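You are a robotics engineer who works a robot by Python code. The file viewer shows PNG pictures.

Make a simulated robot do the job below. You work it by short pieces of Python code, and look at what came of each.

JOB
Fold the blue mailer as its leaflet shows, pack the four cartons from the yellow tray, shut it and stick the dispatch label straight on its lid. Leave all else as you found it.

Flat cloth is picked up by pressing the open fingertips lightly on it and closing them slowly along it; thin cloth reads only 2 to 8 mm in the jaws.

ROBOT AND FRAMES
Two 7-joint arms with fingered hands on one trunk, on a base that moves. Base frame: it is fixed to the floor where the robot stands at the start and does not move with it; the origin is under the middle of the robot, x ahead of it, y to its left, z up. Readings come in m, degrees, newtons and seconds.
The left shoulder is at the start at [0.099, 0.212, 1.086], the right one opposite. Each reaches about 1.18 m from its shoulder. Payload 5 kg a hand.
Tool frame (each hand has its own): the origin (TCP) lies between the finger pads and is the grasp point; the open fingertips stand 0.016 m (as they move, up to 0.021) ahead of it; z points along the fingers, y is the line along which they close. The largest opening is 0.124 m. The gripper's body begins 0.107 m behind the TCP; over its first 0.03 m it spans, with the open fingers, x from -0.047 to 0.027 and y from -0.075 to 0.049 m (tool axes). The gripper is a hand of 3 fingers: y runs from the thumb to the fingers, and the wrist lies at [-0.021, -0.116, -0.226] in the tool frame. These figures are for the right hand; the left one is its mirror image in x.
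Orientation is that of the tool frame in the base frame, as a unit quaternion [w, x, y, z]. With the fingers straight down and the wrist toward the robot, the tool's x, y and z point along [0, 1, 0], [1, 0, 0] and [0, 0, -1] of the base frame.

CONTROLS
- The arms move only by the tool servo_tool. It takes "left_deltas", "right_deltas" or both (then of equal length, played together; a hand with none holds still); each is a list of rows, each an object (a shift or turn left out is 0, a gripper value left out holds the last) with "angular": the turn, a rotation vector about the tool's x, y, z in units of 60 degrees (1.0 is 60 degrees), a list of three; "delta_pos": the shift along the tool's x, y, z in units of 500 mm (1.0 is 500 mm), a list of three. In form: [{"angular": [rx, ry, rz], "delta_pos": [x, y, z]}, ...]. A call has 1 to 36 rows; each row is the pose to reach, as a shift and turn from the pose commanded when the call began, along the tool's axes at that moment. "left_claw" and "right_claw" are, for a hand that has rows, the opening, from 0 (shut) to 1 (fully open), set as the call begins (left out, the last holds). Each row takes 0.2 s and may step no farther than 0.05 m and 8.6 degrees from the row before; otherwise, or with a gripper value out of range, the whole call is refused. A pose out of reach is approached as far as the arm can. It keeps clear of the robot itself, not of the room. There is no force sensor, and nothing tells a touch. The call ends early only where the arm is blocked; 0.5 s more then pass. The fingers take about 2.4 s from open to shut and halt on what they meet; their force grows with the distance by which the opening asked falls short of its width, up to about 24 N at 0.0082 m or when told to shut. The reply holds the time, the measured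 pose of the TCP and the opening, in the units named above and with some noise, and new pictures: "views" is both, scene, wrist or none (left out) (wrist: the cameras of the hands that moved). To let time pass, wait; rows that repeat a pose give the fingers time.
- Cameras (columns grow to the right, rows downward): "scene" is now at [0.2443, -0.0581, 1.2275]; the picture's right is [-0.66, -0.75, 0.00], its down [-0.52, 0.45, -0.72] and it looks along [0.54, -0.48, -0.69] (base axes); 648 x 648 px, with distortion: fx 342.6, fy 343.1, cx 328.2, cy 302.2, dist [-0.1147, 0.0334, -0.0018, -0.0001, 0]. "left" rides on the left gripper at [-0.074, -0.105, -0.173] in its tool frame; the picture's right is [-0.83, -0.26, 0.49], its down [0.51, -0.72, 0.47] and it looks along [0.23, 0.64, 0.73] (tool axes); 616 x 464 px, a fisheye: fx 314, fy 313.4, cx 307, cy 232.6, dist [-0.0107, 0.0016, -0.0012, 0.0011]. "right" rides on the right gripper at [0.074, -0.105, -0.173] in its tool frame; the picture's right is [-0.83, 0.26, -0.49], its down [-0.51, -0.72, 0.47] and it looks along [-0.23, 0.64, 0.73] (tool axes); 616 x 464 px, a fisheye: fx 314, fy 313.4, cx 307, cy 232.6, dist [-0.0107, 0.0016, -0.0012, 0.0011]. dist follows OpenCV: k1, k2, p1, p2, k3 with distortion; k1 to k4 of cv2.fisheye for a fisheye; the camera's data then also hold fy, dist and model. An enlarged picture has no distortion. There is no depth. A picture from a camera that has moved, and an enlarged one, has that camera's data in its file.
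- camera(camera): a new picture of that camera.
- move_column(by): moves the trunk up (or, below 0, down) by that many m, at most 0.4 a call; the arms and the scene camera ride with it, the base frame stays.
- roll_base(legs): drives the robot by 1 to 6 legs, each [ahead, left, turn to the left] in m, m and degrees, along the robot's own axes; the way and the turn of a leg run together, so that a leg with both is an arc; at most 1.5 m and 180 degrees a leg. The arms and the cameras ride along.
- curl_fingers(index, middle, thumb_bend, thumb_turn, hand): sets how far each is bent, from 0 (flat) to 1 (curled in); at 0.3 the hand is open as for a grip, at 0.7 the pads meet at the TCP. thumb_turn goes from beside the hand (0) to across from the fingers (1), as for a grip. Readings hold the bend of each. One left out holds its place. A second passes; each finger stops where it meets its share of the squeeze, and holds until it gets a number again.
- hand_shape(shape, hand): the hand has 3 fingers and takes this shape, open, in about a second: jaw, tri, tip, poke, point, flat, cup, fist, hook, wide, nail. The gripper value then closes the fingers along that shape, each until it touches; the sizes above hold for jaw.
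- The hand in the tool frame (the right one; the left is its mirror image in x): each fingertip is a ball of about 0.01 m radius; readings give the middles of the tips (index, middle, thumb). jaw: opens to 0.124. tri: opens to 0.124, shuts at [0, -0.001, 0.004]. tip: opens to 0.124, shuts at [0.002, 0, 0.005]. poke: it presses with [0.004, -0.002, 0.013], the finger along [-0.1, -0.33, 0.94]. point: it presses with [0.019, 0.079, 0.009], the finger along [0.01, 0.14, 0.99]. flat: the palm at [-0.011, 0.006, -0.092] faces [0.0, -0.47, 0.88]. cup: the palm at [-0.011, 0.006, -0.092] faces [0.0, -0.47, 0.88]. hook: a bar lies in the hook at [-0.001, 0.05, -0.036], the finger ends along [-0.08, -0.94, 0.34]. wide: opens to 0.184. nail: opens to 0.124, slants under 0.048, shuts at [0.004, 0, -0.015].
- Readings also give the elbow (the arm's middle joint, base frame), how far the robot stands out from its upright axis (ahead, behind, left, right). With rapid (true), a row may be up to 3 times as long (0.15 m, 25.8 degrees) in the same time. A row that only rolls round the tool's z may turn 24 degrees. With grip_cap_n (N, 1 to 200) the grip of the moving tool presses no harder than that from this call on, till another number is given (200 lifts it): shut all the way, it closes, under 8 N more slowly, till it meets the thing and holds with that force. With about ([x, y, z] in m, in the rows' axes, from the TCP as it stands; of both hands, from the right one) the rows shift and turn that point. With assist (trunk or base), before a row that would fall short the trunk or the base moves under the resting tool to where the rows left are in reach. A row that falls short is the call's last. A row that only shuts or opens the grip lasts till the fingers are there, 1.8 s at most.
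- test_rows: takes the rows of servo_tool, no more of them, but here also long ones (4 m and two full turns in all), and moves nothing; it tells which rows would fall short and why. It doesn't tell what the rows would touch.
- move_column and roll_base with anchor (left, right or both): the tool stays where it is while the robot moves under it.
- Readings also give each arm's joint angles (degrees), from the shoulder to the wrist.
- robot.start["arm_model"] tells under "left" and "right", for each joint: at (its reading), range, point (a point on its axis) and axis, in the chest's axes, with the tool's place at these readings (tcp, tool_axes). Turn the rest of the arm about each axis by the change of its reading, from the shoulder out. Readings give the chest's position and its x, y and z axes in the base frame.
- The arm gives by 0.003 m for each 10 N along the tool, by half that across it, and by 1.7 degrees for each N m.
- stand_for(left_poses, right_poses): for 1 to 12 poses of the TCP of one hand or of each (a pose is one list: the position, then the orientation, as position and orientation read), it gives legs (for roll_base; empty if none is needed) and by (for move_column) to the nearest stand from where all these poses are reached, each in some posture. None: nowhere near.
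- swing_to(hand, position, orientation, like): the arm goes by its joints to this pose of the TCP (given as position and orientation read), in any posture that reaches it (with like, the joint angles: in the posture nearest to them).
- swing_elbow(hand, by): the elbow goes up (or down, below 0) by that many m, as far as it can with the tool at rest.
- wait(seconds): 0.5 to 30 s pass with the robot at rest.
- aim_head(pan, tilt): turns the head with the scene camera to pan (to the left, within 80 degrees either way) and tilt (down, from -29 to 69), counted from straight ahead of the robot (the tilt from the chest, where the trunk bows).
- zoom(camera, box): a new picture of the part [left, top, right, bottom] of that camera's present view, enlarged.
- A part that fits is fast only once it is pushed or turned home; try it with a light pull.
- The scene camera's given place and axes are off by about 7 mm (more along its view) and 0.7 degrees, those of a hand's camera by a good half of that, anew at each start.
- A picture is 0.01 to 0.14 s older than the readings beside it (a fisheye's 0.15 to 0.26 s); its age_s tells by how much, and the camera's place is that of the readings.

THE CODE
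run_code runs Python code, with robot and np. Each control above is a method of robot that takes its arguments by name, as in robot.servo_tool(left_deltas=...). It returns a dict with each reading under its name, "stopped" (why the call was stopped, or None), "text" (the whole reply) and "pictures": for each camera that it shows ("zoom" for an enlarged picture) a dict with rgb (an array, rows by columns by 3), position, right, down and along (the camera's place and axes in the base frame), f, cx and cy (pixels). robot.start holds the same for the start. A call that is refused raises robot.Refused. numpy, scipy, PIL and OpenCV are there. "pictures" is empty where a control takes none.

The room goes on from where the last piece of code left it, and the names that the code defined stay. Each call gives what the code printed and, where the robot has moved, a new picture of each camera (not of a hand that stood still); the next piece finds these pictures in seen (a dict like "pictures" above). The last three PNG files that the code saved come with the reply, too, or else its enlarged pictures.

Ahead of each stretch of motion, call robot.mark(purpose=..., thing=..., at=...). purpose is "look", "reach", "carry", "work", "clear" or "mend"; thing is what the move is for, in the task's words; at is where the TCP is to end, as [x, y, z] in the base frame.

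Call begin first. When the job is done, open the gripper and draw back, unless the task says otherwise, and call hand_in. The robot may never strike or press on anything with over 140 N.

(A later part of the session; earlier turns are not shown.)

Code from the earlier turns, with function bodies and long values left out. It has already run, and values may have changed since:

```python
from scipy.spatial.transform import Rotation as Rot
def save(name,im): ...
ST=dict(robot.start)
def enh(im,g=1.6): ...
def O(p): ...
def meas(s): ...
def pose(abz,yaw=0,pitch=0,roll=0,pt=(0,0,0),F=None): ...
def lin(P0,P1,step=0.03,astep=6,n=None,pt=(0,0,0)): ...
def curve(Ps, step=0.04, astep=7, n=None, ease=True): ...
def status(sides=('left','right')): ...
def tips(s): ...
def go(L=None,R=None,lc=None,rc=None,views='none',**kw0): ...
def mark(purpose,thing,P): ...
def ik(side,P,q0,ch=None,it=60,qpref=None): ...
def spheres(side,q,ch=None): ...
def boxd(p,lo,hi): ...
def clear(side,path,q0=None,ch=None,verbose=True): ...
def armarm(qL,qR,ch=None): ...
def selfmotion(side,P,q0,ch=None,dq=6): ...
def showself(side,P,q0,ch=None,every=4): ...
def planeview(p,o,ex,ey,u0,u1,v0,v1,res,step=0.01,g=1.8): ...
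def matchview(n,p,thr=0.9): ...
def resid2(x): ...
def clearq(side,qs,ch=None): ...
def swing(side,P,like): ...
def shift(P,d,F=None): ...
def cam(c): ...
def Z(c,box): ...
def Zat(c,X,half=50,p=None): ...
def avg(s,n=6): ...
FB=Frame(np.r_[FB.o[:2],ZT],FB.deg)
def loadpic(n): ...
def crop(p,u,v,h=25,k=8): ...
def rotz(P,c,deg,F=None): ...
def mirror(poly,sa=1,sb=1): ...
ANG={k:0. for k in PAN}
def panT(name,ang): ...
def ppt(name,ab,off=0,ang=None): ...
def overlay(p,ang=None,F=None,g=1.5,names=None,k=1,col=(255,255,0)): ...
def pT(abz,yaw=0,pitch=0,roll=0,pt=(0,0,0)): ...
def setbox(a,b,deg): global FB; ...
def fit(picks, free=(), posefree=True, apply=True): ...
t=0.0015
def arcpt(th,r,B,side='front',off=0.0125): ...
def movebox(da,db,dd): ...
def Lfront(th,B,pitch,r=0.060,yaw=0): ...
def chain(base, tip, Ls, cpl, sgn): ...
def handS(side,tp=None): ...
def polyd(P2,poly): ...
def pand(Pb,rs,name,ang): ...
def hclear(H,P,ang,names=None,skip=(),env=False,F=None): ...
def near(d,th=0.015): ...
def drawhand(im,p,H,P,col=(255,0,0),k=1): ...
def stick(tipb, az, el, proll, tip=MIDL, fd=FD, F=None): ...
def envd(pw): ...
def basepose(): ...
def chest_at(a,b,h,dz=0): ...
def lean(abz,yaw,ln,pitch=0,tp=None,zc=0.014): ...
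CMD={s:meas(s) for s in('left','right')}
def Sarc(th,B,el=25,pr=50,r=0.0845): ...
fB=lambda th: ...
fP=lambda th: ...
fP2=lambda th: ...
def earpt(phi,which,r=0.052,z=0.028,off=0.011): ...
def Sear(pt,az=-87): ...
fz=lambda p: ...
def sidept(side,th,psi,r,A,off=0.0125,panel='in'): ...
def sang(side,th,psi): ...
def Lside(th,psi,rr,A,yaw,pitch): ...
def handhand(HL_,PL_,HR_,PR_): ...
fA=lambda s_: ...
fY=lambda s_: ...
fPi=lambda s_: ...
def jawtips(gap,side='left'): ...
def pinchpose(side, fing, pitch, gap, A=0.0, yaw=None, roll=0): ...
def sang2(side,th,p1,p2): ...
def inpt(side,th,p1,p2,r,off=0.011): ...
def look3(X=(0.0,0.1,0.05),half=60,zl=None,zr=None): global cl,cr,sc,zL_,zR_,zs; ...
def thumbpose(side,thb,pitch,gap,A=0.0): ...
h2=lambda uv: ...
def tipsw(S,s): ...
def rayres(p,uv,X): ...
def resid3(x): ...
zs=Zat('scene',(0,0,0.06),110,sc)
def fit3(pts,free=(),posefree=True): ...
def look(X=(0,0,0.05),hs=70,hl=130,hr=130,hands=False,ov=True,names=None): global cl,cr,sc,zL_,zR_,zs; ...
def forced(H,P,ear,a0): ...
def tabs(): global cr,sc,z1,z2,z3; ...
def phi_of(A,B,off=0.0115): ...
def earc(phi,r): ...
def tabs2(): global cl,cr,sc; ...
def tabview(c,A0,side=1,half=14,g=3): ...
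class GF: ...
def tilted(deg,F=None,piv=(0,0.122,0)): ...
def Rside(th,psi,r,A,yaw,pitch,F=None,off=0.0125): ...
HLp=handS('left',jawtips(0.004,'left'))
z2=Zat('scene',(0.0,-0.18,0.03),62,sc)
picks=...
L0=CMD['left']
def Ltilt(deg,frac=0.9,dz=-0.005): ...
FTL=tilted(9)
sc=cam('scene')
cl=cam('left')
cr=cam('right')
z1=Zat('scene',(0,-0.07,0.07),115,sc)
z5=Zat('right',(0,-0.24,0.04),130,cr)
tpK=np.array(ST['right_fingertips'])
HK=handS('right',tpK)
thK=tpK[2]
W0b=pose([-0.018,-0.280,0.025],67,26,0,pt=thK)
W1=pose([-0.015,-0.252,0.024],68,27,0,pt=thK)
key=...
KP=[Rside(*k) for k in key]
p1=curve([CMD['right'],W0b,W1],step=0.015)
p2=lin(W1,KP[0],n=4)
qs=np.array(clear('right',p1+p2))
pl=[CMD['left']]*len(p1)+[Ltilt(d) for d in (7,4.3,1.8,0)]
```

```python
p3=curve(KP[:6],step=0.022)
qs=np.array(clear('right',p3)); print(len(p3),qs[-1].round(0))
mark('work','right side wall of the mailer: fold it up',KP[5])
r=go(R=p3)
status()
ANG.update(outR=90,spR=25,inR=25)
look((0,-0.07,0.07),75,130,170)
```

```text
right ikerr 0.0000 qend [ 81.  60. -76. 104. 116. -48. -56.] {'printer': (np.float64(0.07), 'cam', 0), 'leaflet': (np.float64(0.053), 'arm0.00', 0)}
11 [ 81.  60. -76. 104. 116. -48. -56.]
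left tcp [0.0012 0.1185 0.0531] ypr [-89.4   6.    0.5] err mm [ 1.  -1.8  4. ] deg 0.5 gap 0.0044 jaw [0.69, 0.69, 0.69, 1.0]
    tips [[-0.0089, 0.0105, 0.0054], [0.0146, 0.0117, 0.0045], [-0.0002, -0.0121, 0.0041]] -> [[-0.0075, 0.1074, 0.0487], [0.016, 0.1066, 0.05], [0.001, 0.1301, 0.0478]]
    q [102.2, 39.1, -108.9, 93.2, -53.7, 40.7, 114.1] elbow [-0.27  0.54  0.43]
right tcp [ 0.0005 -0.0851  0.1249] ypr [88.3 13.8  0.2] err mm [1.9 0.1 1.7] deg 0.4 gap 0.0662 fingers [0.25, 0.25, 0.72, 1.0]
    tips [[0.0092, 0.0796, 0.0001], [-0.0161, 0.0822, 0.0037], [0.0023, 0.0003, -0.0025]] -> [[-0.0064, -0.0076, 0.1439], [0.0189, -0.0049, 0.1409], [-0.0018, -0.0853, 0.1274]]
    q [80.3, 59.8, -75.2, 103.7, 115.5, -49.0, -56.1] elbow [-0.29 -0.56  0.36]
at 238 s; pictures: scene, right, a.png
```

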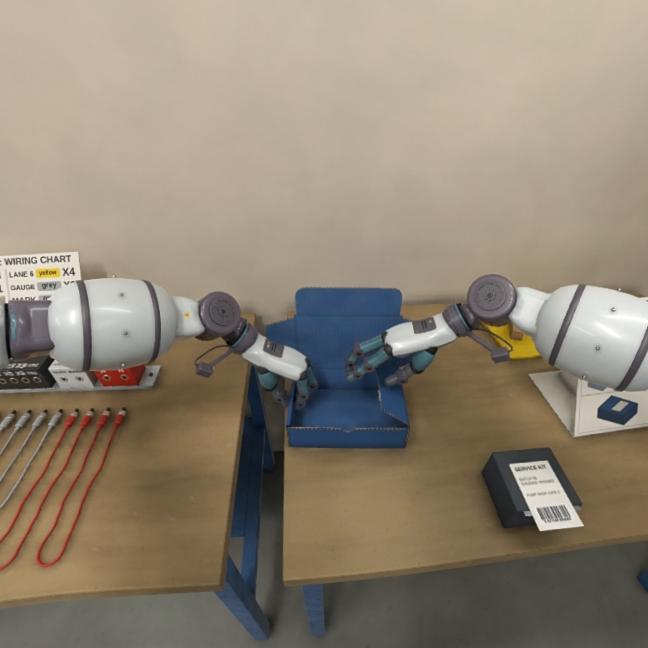

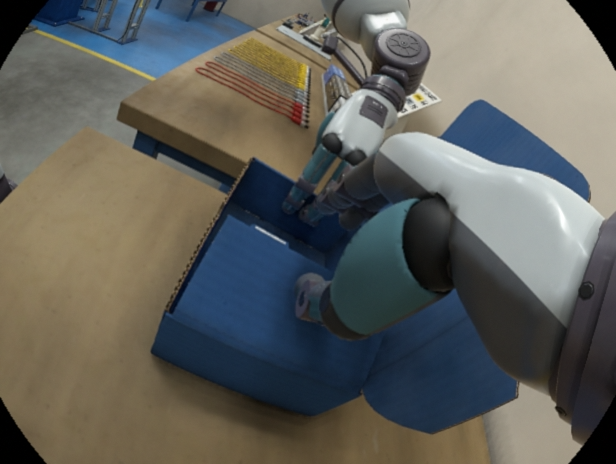

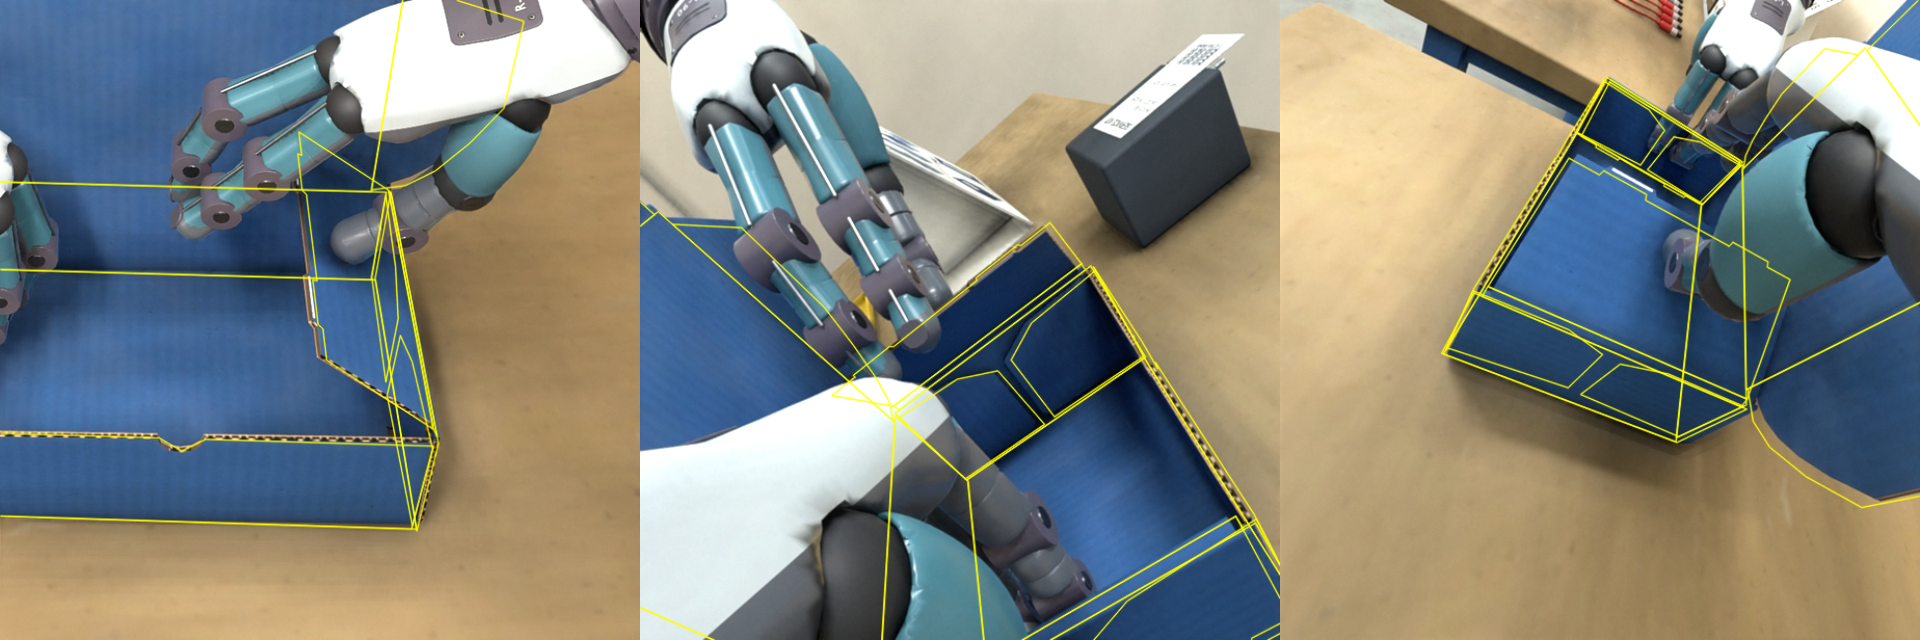

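```python
thK2=np.array([0.002,0.0,-0.002])
K7=pose(sidept('R',90,72,0.046,0),90,9,0,pt=thK2); K8=pose(sidept('R',90,93,0.037,0),90,4,0,pt=thK2)
p4=curve([CMD['right'],K7,K8],step=0.012)
qs=np.array(clear('right',p4)); print(len(p4),qs[-1].round(0),handhand(HLp,meas('left'),HK,K8))
mark('work','right inner panel of the mailer: roll it in',K8)
r=go(R=p4)
status()
ANG.update(outR=90,spR=46,inR=47)
look((0,-0.07,0.07),60,100,150)
```

```text
right ikerr 0.0000 qend [ 84.  56. -81. 103. 105. -52. -49.] {}
4 [ 84.  56. -81. 103. 105. -52. -49.] (0.047, 'mid1', 'mid2')
left tcp [-0.0001  0.1173  0.0551] ypr [-89.5   6.    0.5] err mm [-0.4 -3.   6. ] deg 0.5 gap 0.0047 jaw [0.69, 0.68, 0.69, 1.0]
    tips [[-0.0073, 0.0123, 0.0053], [0.0148, 0.0126, 0.0059], [-0.0001, -0.0113, 0.0031]] -> [[-0.0073, 0.1045, 0.051], [0.0148, 0.1043, 0.0507], [-0.0003, 0.1282, 0.0508]]
    q [102.4, 39.2, -108.8, 93.4, -53.8, 40.7, 114.2] elbow [-0.27  0.54  0.43]
right tcp [ 0.0033 -0.0778  0.0909] ypr [90.1  4.2 -0.1] err mm [1.3 0.6 2.7] deg 0.3 gap 0.0619 fingers [0.25, 0.25, 0.74, 1.0]
    tips [[0.0092, 0.0796, 0.0001], [-0.0161, 0.0822, 0.0037], [0.0019, 0.0036, -0.0038]] -> [[-0.006, 0.0015, 0.0966], [0.0193, 0.0044, 0.0933], [0.0014, -0.0745, 0.0949]]
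    q [84.9, 56.0, -81.2, 102.7, 105.6, -52.0, -49.1] elbow [-0.26 -0.54  0.37]
at 239 s; pictures: scene, right, a.png
```

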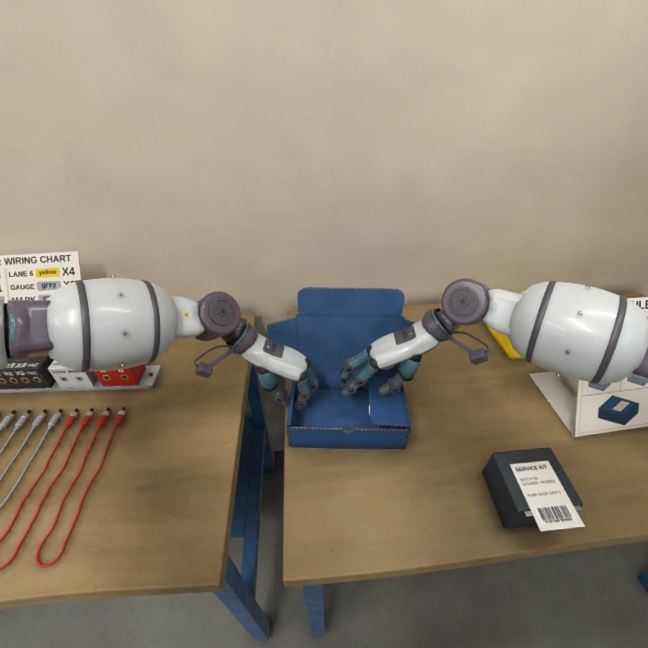

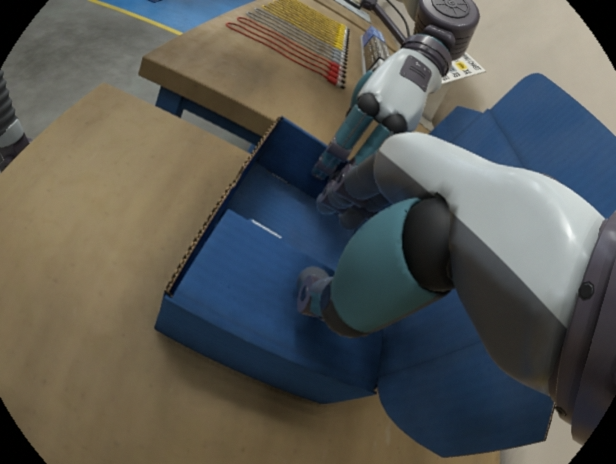

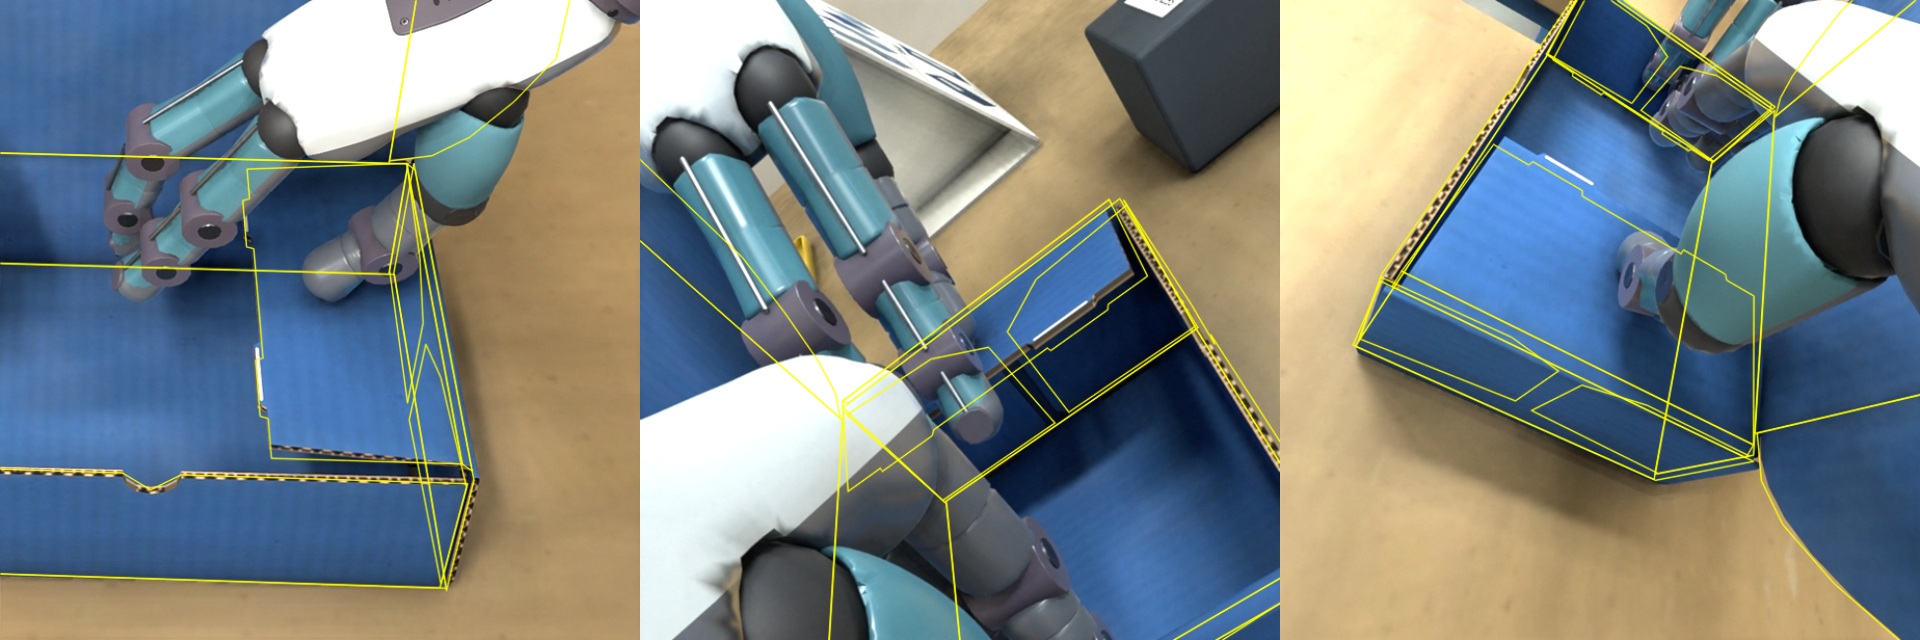

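```python
movebox(0,-0.002,0) if False else None
thK3=np.array([0.002,0.004,-0.004])
dB=np.array([0,-0.002,0])
K9=pose(sidept('R',90,106,0.040,0)+dB,90,2,0,pt=thK3); K10=pose(sidept('R',90,122,0.040,0)+dB,90,0,0,pt=thK3)
tpK3=tpK.copy(); tpK3[2]=thK3; HK3=handS('right',tpK3)
for P,psi in((K9,106),(K10,122)): print(near(hclear(HK3,P,sang('R',90,psi),env=True,skip=('thbT',)),0.015),handhand(HLp,meas('left'),HK3,P))
aS=sang('R',64,82); print('set state: end',ppt('inR',(0,-0.2715),0,aS).round(3),'spine',ppt('spR',(0,-0.1975),0,aS).round(3),'thumb on it',sidept('R',64,82,0.04,0).round(3))
U1=pose([0,-0.095,0.10],90,3,0,pt=thK3); U2=pose([0,-0.135,0.125],90,10,0,pt=thK3)
U3=pinchpose('right',(-0.097,0.137),20,0.09)
HG=handS('right',jawtips(0.09,'right'))
for P,H in((U1,HK3),(U2,HK3),(U2,HG),(U3,HG),(U3,handS('right',jawtips(0.11,'right'))),(U3,handS('right',jawtips(0.074,'right')))): print(FB.l(P[0]).round(3),near(hclear(H,P,aS,env=True),0.02))
pa=curve([CMD['right'],K9,K10],step=0.012); pb=lin(K10,U1,n=2); pc=curve([U1,U2,U3],step=0.02)
qs=np.array(clear('right',pa+pb+pc)); print(len(pa),len(pc),qs[-1].round(0))
```

```text
{'inR': (0.0056, 'thb2')} (0.045, 'mid1', 'mid2')
{'spR': (0.0114, 'thb2'), 'inR': (0.0028, 'thb2')} (0.047, 'mid1', 'mid2')
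set state: end [ 0.    -0.093  0.114] spine [ 0.    -0.152  0.071] thumb on it [ 0.    -0.125  0.107]
[ 0.002 -0.099  0.096] {'inR': (-0.0116, 'thb2')}
[ 0.002 -0.138  0.12 ] {}
[ 0.002 -0.138  0.12 ] {'inR': (0.0034, 'idxT')}
[-0.004 -0.15   0.123] {'inR': (0.0129, 'midT')}
[-0.004 -0.15   0.123] {'inR': (0.0163, 'idxT')}
[-0.004 -0.15   0.123] {'inR': (0.0128, 'midT')}
right ikerr 0.0001 qend [ 76.  66. -72. 101. 130. -52. -73.] {}
3 5 [ 76.  66. -72. 101. 130. -52. -73.]
at 239 s; pictures: none, as the robot has not moved
```

```python
U1=pose([0,-0.098,0.105],90,4,0,pt=thK3); U2=pose([0,-0.13,0.13],90,11,0,pt=thK3); U3=pinchpose('right',(-0.097,0.140),20,0.09)
pa=curve([CMD['right'],K9,K10],step=0.012); pb=lin(K10,U1,n=3); pc=curve([U1,U2,U3],step=0.02)
mark('work','right inner panel of the mailer: roll it in',K10)
r=go(R=pa); status(['right'])
mark('reach','right side wall of the mailer',U3)
r=go(R=pb); r=go(R=pc,rc=0.55)
status()
ANG.update(aS)
look((0,-0.09,0.07),60,100,150)
```

```text
right tcp [ 0.0038 -0.08    0.0652] ypr [90.1  0.2 -0.3] err mm [1.8 0.7 1.4] deg 0.4 gap 0.0624 fingers [0.25, 0.25, 0.74, 1.0]
    tips [[0.0092, 0.0796, 0.0001], [-0.0161, 0.0822, 0.0037], [0.0019, 0.0036, -0.0038]] -> [[-0.0055, -0.0004, 0.0653], [0.0198, 0.0023, 0.0618], [0.0019, -0.0764, 0.069]]
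    q [84.9, 54.5, -83.0, 102.0, 100.9, -52.8, -46.4] elbow [-0.26 -0.53  0.37]
left tcp [-0.0002  0.1175  0.0549] ypr [-89.5   6.    0.5] err mm [-0.4 -2.8  5.8] deg 0.5 gap 0.0047 jaw [0.69, 0.68, 0.69, 1.0]
    tips [[-0.0073, 0.0123, 0.0053], [0.0163, 0.0122, 0.0045], [0.0002, -0.0121, 0.0025]] -> [[-0.0073, 0.1047, 0.0508], [0.0162, 0.1051, 0.0518], [-0.0001, 0.1293, 0.0512]]
    q [102.3, 39.2, -108.8, 93.4, -53.8, 40.7, 114.1] elbow [-0.27  0.54  0.43]
right tcp [-0.0016 -0.1498  0.1274] ypr [90.2 20.1 -0.4] err mm [2.1 0.4 1.3] deg 0.4 gap 0.1004 wide [0.37, 0.37, 0.38, 0.98]
    tips [[0.0091, 0.0601, 0.0047], [-0.0156, 0.0613, 0.005], [0.0005, -0.0602, 0.0036]] -> [[-0.0109, -0.0918, 0.1436], [0.0138, -0.0905, 0.1439], [-0.0019, -0.2051, 0.1033]]
    q [76.2, 65.8, -72.2, 100.6, 130.1, -51.8, -73.5] elbow [-0.34 -0.59  0.37]
at 243 s; pictures: scene, right, a.png
```

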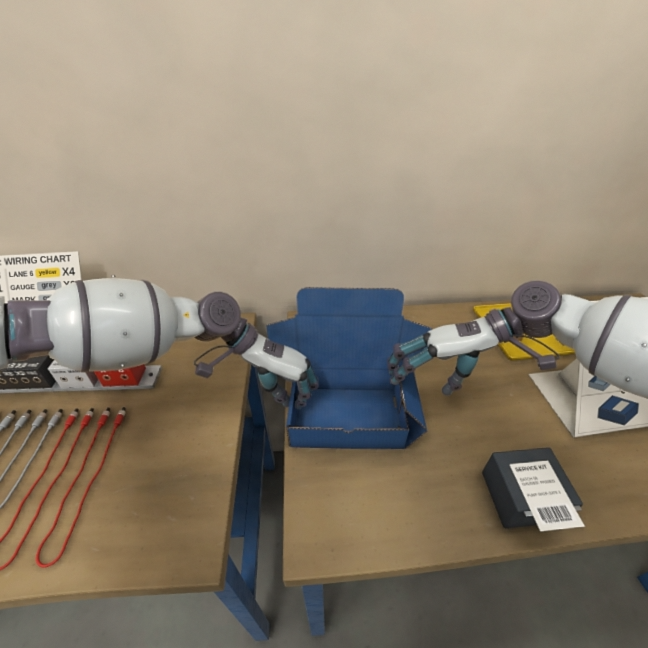

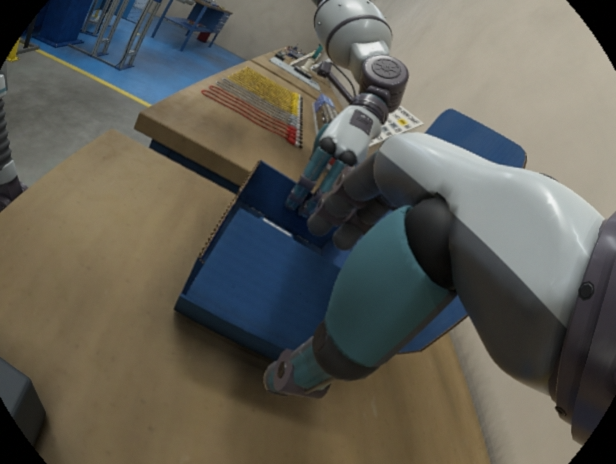

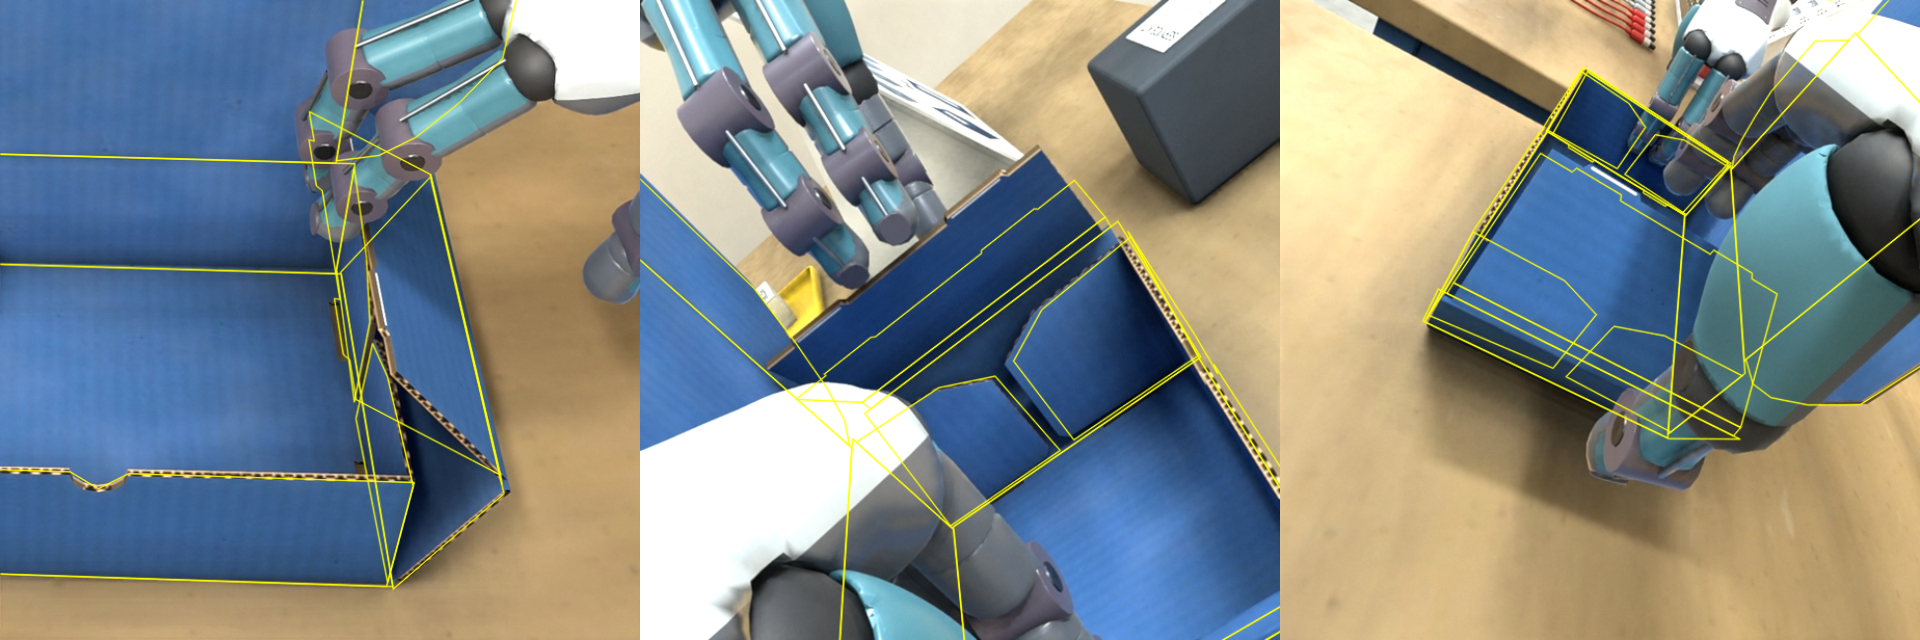

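```python
ks=648/640; kl=616/640
def pk(img,x,y):
    return (zs,(x*ks,y*ks)) if img==0 else ((zL_,((x-640)*kl,y*kl)) if img==1 else (zR_,((x-1280)*kl,y*kl)))
def PK(lst):
    out=[]
    for n,ab,off,x,y in lst:
        p,uv=pk(int(x//640),x,y); out.append((p,n,ab,off,uv))
    return out
ANG.update(spR=34)
s=fit(PK([('inR',(-.0735,-.2715),0,394,374),('outR',(-.08,-.1945),0,508,490),('inR',(-.0735,-.2715),0,1038,148),('inR',(.0735,-.2715),0,770,366),('front',(-.1525,-.118),0,412,481),('front',(-.1525,-.118),0,1122,239),('base',(.058,-.1147),t,335,302),('base',(-.026,-.1147),t,359,462),('front',(-.1525,.118),0,1584,72)]),free=('outR','inR','front'))
def fR(th,psi,r): return inpt('R',th,psi/2,psi/2,r)
st=[(63,69,0.056,20,0.100),(76,78,0.055,20,0.100),(88,90,0.054,20,0.095),(90,106,0.053,20,0.075),(90,122,0.052,17,0.058),(90,140,0.052,10,0.040),(90,158,0.053,4,0.022),(90,178,0.055,0,0.006)]
for th,psi,r_,pit,gap in st:
    P=pinchpose('right',fR(th,psi,r_),pit,gap); H=handS('right',jawtips(gap,'right'))
    print(th,psi,'fingers',fR(th,psi,r_).round(3),'thumb',FB.l(P[0]+P[1]@jawtips(gap,'right')[2]).round(3),near(hclear(H,P,sang('R',th,psi),env=True,skip=('idxT','midT')),0.015))
```

```text
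pose [-0.0186  0.1411 -6.7618] {'outR': 62.6, 'inR': 35.6, 'front': 87.7} res mm [1.2 1.1 2.3 0.4 1.5 1.9 0.3 0.8 1.7]
63 69 fingers [-0.124  0.122] thumb [-0.004 -0.238  0.082] {'inR': (0.0037, 'mid2')}
76 78 fingers [-0.091  0.113] thumb [-0.004 -0.205  0.072] {'inR': (0.0061, 'mid2')}
88 90 fingers [-0.065  0.093] thumb [-0.004 -0.175  0.054] {'inR': (0.0072, 'idx2')}
90 106 fingers [-0.062  0.075] thumb [-0.004 -0.152  0.043] {'inR': (0.007, 'idx2')}
90 122 fingers [-0.065  0.06 ] thumb [-0.004 -0.141  0.038] {'feR': (0.0132, 'thbT'), 'beR': (0.0139, 'thbT'), 'outR': (0.008, 'thbT'), 'inR': (0.0067, 'idx2')}
90 140 fingers [-0.073  0.045] thumb [-0.004 -0.133  0.035] {'feR': (0.0053, 'thbT'), 'beR': (0.0066, 'thbT'), 'outR': (0.0, 'thbT'), 'spR': (0.0129, 'thb2'), 'inR': (0.0064, 'idx2')}
90 158 fingers [-0.085  0.032] thumb [-0.004 -0.127  0.03 ] {'feR': (-0.0005, 'thbT'), 'beR': (0.0017, 'thbT'), 'outR': (-0.0057, 'thbT'), 'spR': (0.0087, 'thb1'), 'inR': (0.0059, 'idx2')}
90 178 fingers [-0.102  0.021] thumb [-0.004 -0.128  0.022] {'base': (0.0096, 'thbT'), 'feR': (0.0005, 'thbT'), 'beR': (0.0025, 'thbT'), 'outR': (-0.0047, 'thbT'), 'spR': (0.0117, 'thb1'), 'inR': (0.0032, 'thbT'), 'table': (0.0111, 'thbT')}
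at 243 s; pictures: none, as the robot has not moved
```

```python
Q0=pinchpose('right',(-0.118,0.139),20,0.100)
Q=[pinchpose('right',fR(th,psi,r_),pit,0.100) for th,psi,r_,pit in((63,70,0.060,20),(76,78,0.058,20),(88,90,0.056,20),(90,104,0.054,19))]
p1=curve([CMD['right'],Q0]+Q,step=0.02)
Q5=pinchpose('right',fR(90,120,0.053),16,0.068); Q6=pinchpose('right',fR(90,135,0.053),11,0.045)
p2=lin(Q[-1],Q5,n=3)+lin(Q5,Q6,n=2)
qs=np.array(clear('right',p1+p2)); print(len(p1),qs[-1].round(0)); print(FB.l(Q6[0]+Q6[1]@jawtips(0.045,'right')[2]))
mark('work','right inner panel of the mailer: roll it in',Q6)
r=go(R=p1); status(['right'])
r=go(R=p2,rc=0.045/0.184,grip_cap_n=20)
status()
ANG.update(outR=90,spR=67,inR=68)
look((0,-0.09,0.05),45,70,150)
```

```text
right ikerr 0.0002 qend [ 79.  59. -80. 100. 116. -47. -63.] {'leaflet': (np.float64(0.076), 'arm0.00', 2)}
8 [ 79.  59. -80. 100. 116. -47. -63.]
[-0.0038 -0.1345  0.0366]
right tcp [-0.0015 -0.118   0.0618] ypr [89.9 19.1  0.1] err mm [ 2.2  0.8 -0.4] deg 0.2 gap 0.1003 wide [0.37, 0.37, 0.38, 0.98]
    tips [[0.0091, 0.0601, 0.0047], [-0.0152, 0.0599, 0.0051], [0.0005, -0.0602, 0.0036]] -> [[-0.0105, -0.0597, 0.0771], [0.0138, -0.0598, 0.0766], [-0.0021, -0.1737, 0.0387]]
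    q [72.7, 61.0, -73.5, 97.8, 126.6, -48.1, -74.1] elbow [-0.32 -0.57  0.34]
left tcp [-0.0039  0.1176  0.0549] ypr [-89.1   6.1   0.5] err mm [ 0.2 -3.1  5.8] deg 0.5 gap 0.0048 jaw [0.69, 0.68, 0.69, 1.0]
    tips [[-0.0087, 0.0115, 0.005], [0.0163, 0.0122, 0.0045], [0.0002, -0.0121, 0.0025]] -> [[-0.0124, 0.1055, 0.0511], [0.0126, 0.1053, 0.0519], [-0.0039, 0.1294, 0.0511]]
    q [102.2, 39.2, -108.8, 93.3, -53.8, 40.6, 114.2] elbow [-0.28  0.54  0.43]
right tcp [-0.0027 -0.1019  0.0473] ypr [90.2 11.2 -0.1] err mm [1.  0.5 0.3] deg 0.3 gap 0.0739 wide [0.44, 0.41, 0.49, 1.0]
    tips [[0.0087, 0.0504, 0.0055], [-0.015, 0.0541, 0.0051], [0.0001, -0.0382, 0.0039]] -> [[-0.0116, -0.0514, 0.0517], [0.0121, -0.0478, 0.0528], [-0.0027, -0.1386, 0.0361]]
    q [78.2, 58.5, -79.8, 99.2, 115.6, -47.1, -63.3] elbow [-0.29 -0.55  0.35]
at 247 s; pictures: scene, right, a.png
```

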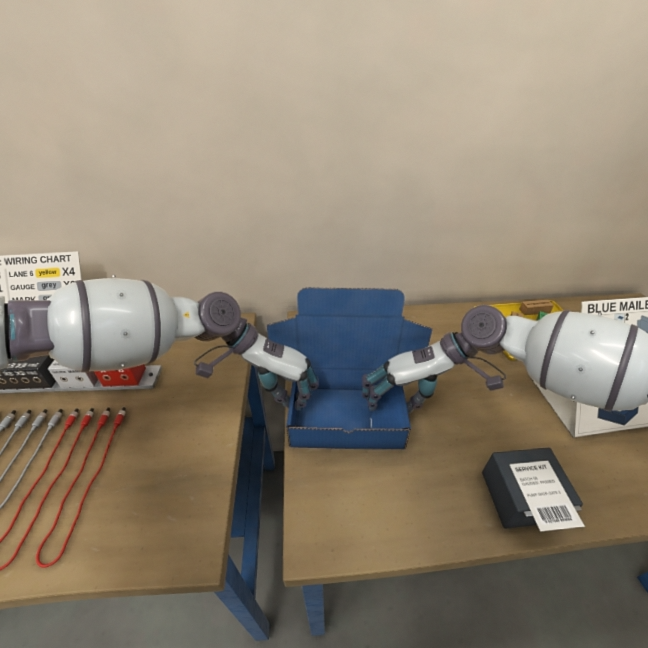

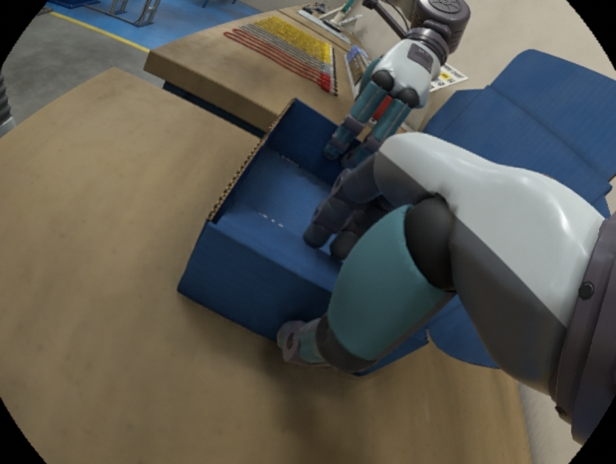

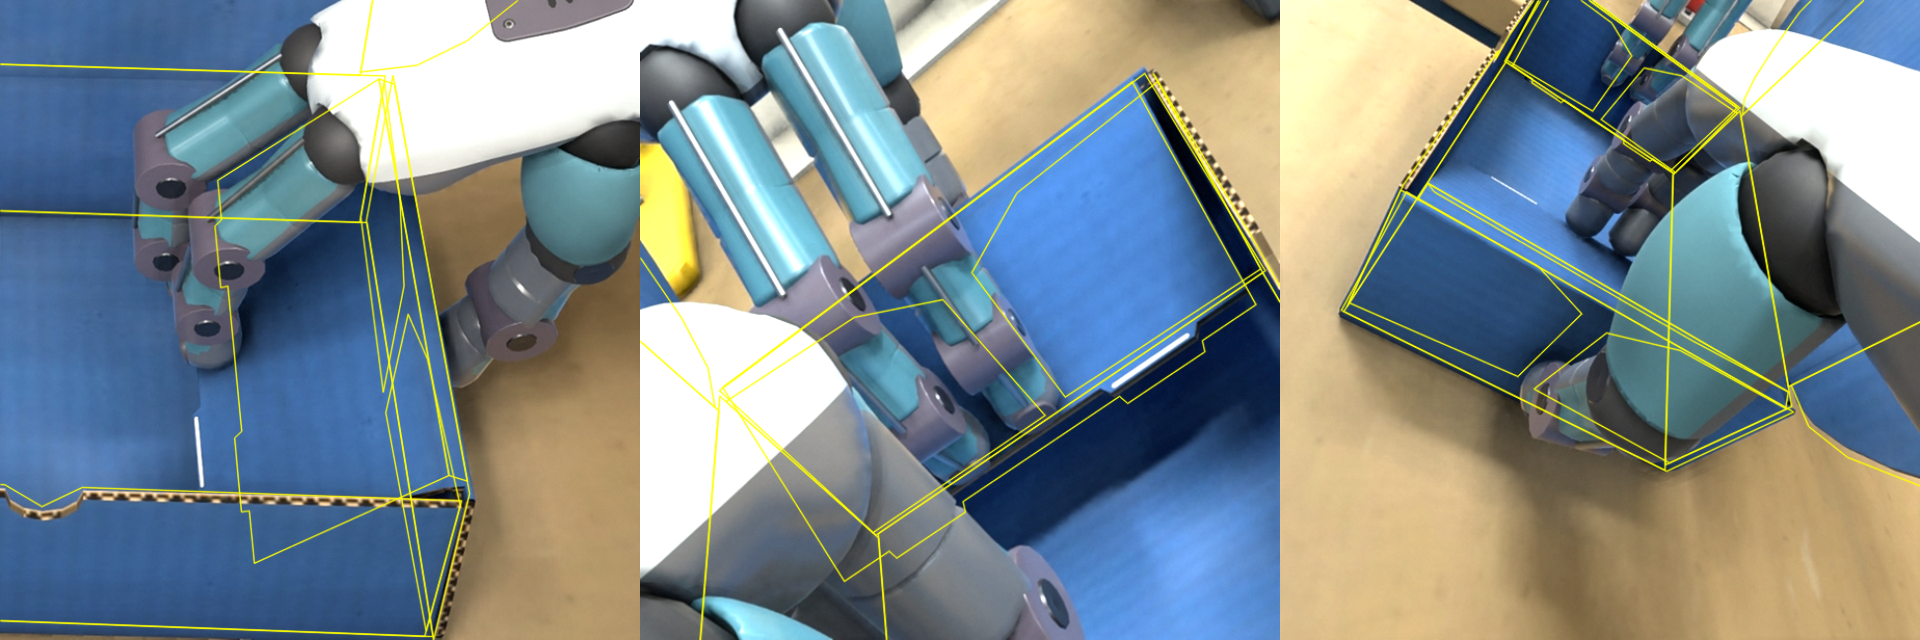

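```python
r=go(R=[CMD['right']]*3)
status(['right'])
look((0,-0.09,0.05),45,70,150,ov=False)
```

```text
right tcp [-0.0019 -0.1027  0.0475] ypr [90.1 11.2 -0. ] err mm [ 1.8 -0.3  0.5] deg 0.2 gap 0.0568 wide [0.49, 0.47, 0.53, 1.0]
    tips [[0.0089, 0.0419, 0.0053], [-0.0153, 0.0447, 0.0056], [0.0003, -0.0315, 0.004]] -> [[-0.0109, -0.0605, 0.0504], [0.0133, -0.0577, 0.0507], [-0.0022, -0.1328, 0.0375]]
    q [78.3, 58.5, -79.8, 99.3, 115.6, -47.1, -63.3] elbow [-0.29 -0.56  0.35]
at 248 s; pictures: scene, right, a.png
```

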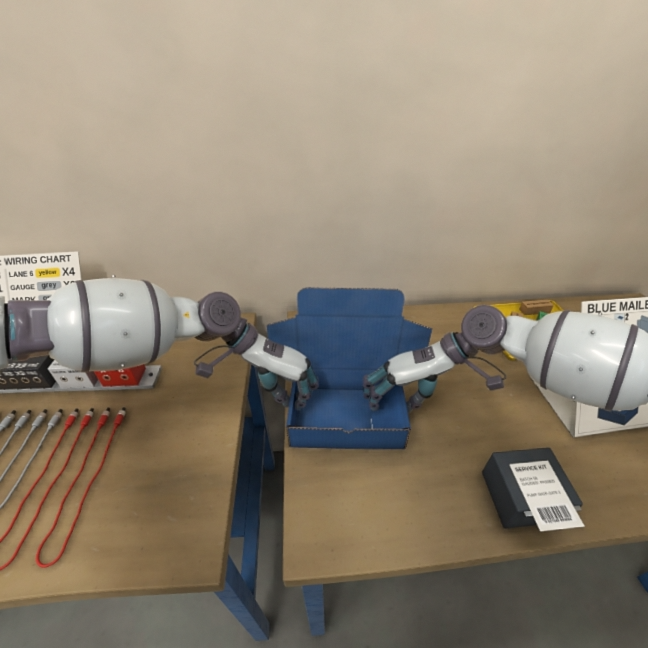

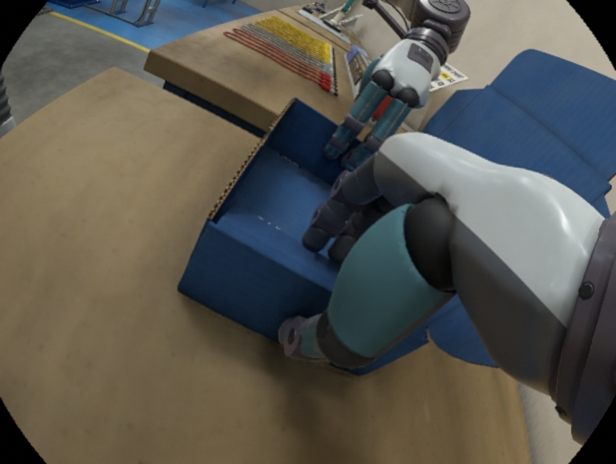

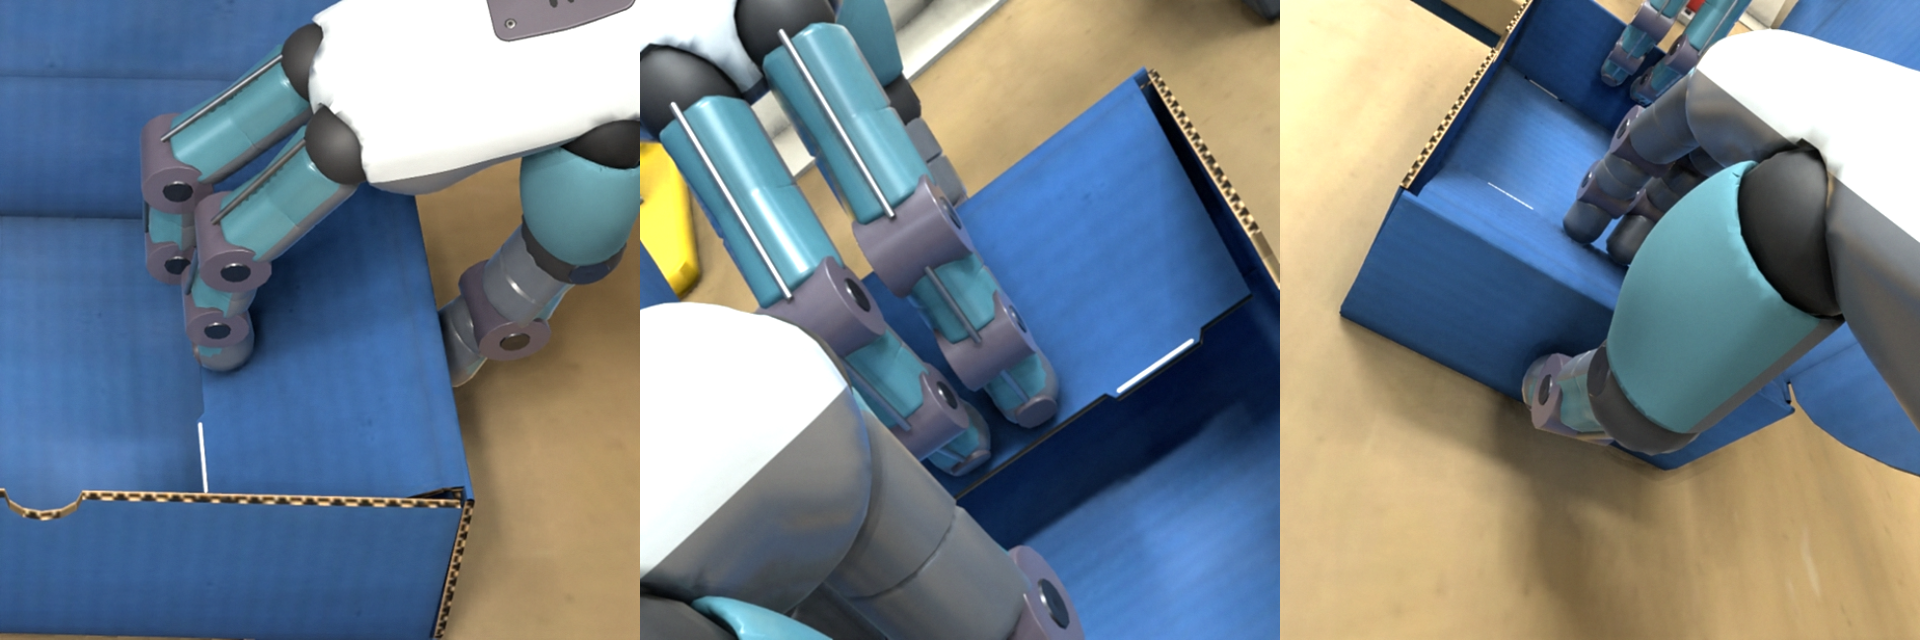

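```python
Q7=pose([-0.003,-0.109,0.034],90,5,0); Q8=pose([-0.003,-0.1175,0.026],90,0,0)
p3=curve([CMD['right'],Q7,Q8],n=8)+[Q8]*2
qs=np.array(clear('right',p3))
mark('work','right inner panel of the mailer: pinch it home',Q8)
r=go(R=p3,rc=0.0,grip_cap_n=200)
status()
ANG.update(outR=90,spR=85,inR=93)
def tabsR():
    global sc,cl,cr
    sc=cam('scene'); cl=cam('left'); cr=cam('right')
    z1=Zat('scene',(-0.06,-0.113,0.05),24,sc); z2=Zat('left',(-0.042,-0.113,0.003),16,cl); z3=Zat('right',(-0.07,-0.117,0.07),35,cr)
    save('a.png',np.hstack([enh(z1['rgb'],2)[16:632],enh(z2['rgb'],2.4),enh(z3['rgb'],2)]))
tabsR()
```

```text
right ikerr 0.0002 qend [ 83.  57. -86. 100. 103. -50. -52.] {}
left tcp [-0.0023  0.1182  0.0535] ypr [-89.1   6.1   0.5] err mm [ 1.8 -2.5  4.4] deg 0.5 gap 0.0048 jaw [0.69, 0.68, 0.69, 1.0]
    tips [[-0.0087, 0.0115, 0.005], [0.0163, 0.0122, 0.0045], [0.0002, -0.0121, 0.0025]] -> [[-0.0108, 0.1061, 0.0497], [0.0142, 0.1059, 0.0505], [-0.0023, 0.13, 0.0497]]
    q [102.2, 39.2, -108.8, 93.3, -53.8, 40.6, 114.2] elbow [-0.28  0.54  0.43]
right tcp [-0.0028 -0.116   0.0271] ypr [89.9  0.  -0.1] err mm [0.2 1.5 1.1] deg 0.1 gap 0.0405 wide [0.56, 0.53, 0.62, 1.0]
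    tips [[0.0084, 0.0322, 0.0051], [-0.0164, 0.0366, 0.0038], [0.0007, -0.0185, 0.0026]] -> [[-0.0112, -0.0838, 0.022], [0.0136, -0.0795, 0.0233], [-0.0035, -0.1345, 0.0245]]
    q [82.6, 56.9, -84.8, 100.1, 102.9, -50.4, -52.2] elbow [-0.28 -0.55  0.36]
at 251 s; pictures: scene, right, a.png
```

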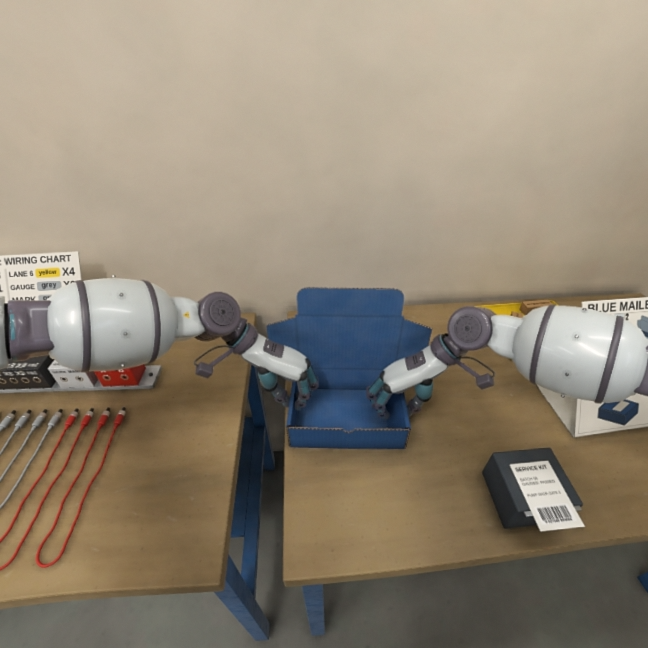

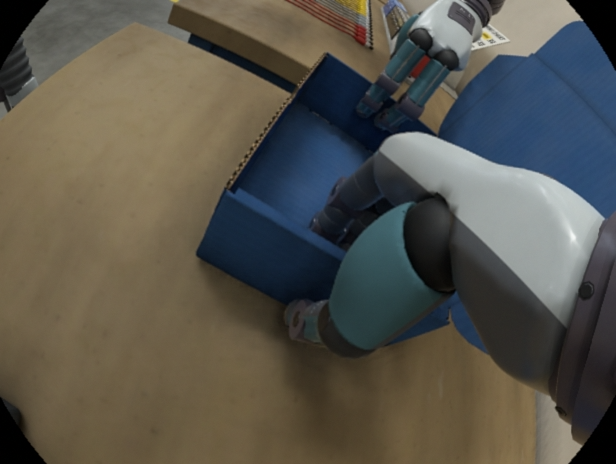

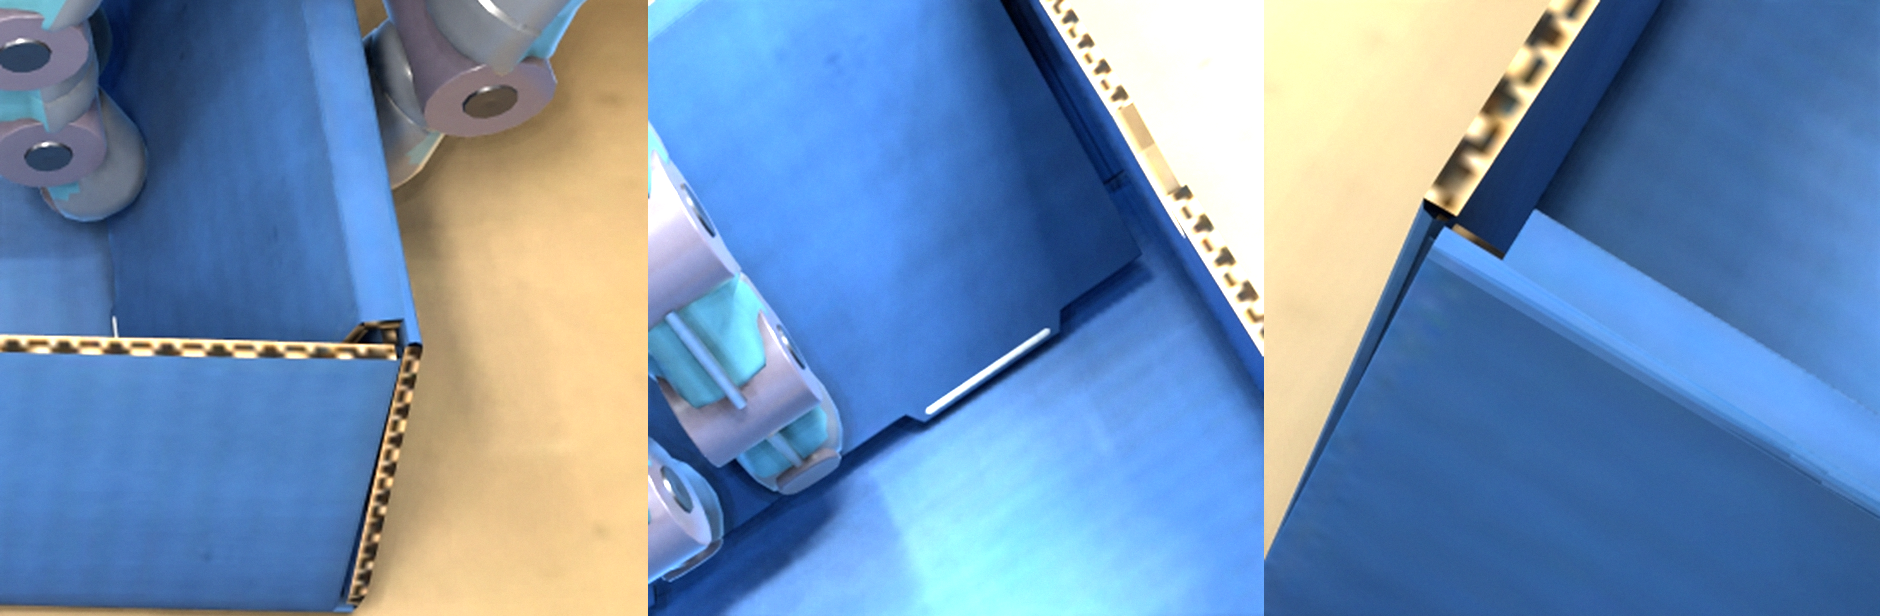

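```python
r=go(R=[CMD['right']]*4)
status(['right']); tabsR()
```

```text
right tcp [-0.001  -0.1173  0.0269] ypr [89.9  0.  -0.1] err mm [2.  0.2 0.9] deg 0.1 gap 0.0302 wide [0.58, 0.58, 0.63, 1.0]
    tips [[0.0084, 0.0277, 0.0052], [-0.0161, 0.0291, 0.0044], [0.0002, -0.0141, 0.002]] -> [[-0.0094, -0.0896, 0.0217], [0.0151, -0.0882, 0.0225], [-0.0012, -0.1314, 0.0249]]
    q [82.5, 56.9, -84.8, 100.1, 102.9, -50.4, -52.2] elbow [-0.28 -0.55  0.36]
at 253 s; pictures: scene, right, a.png
```

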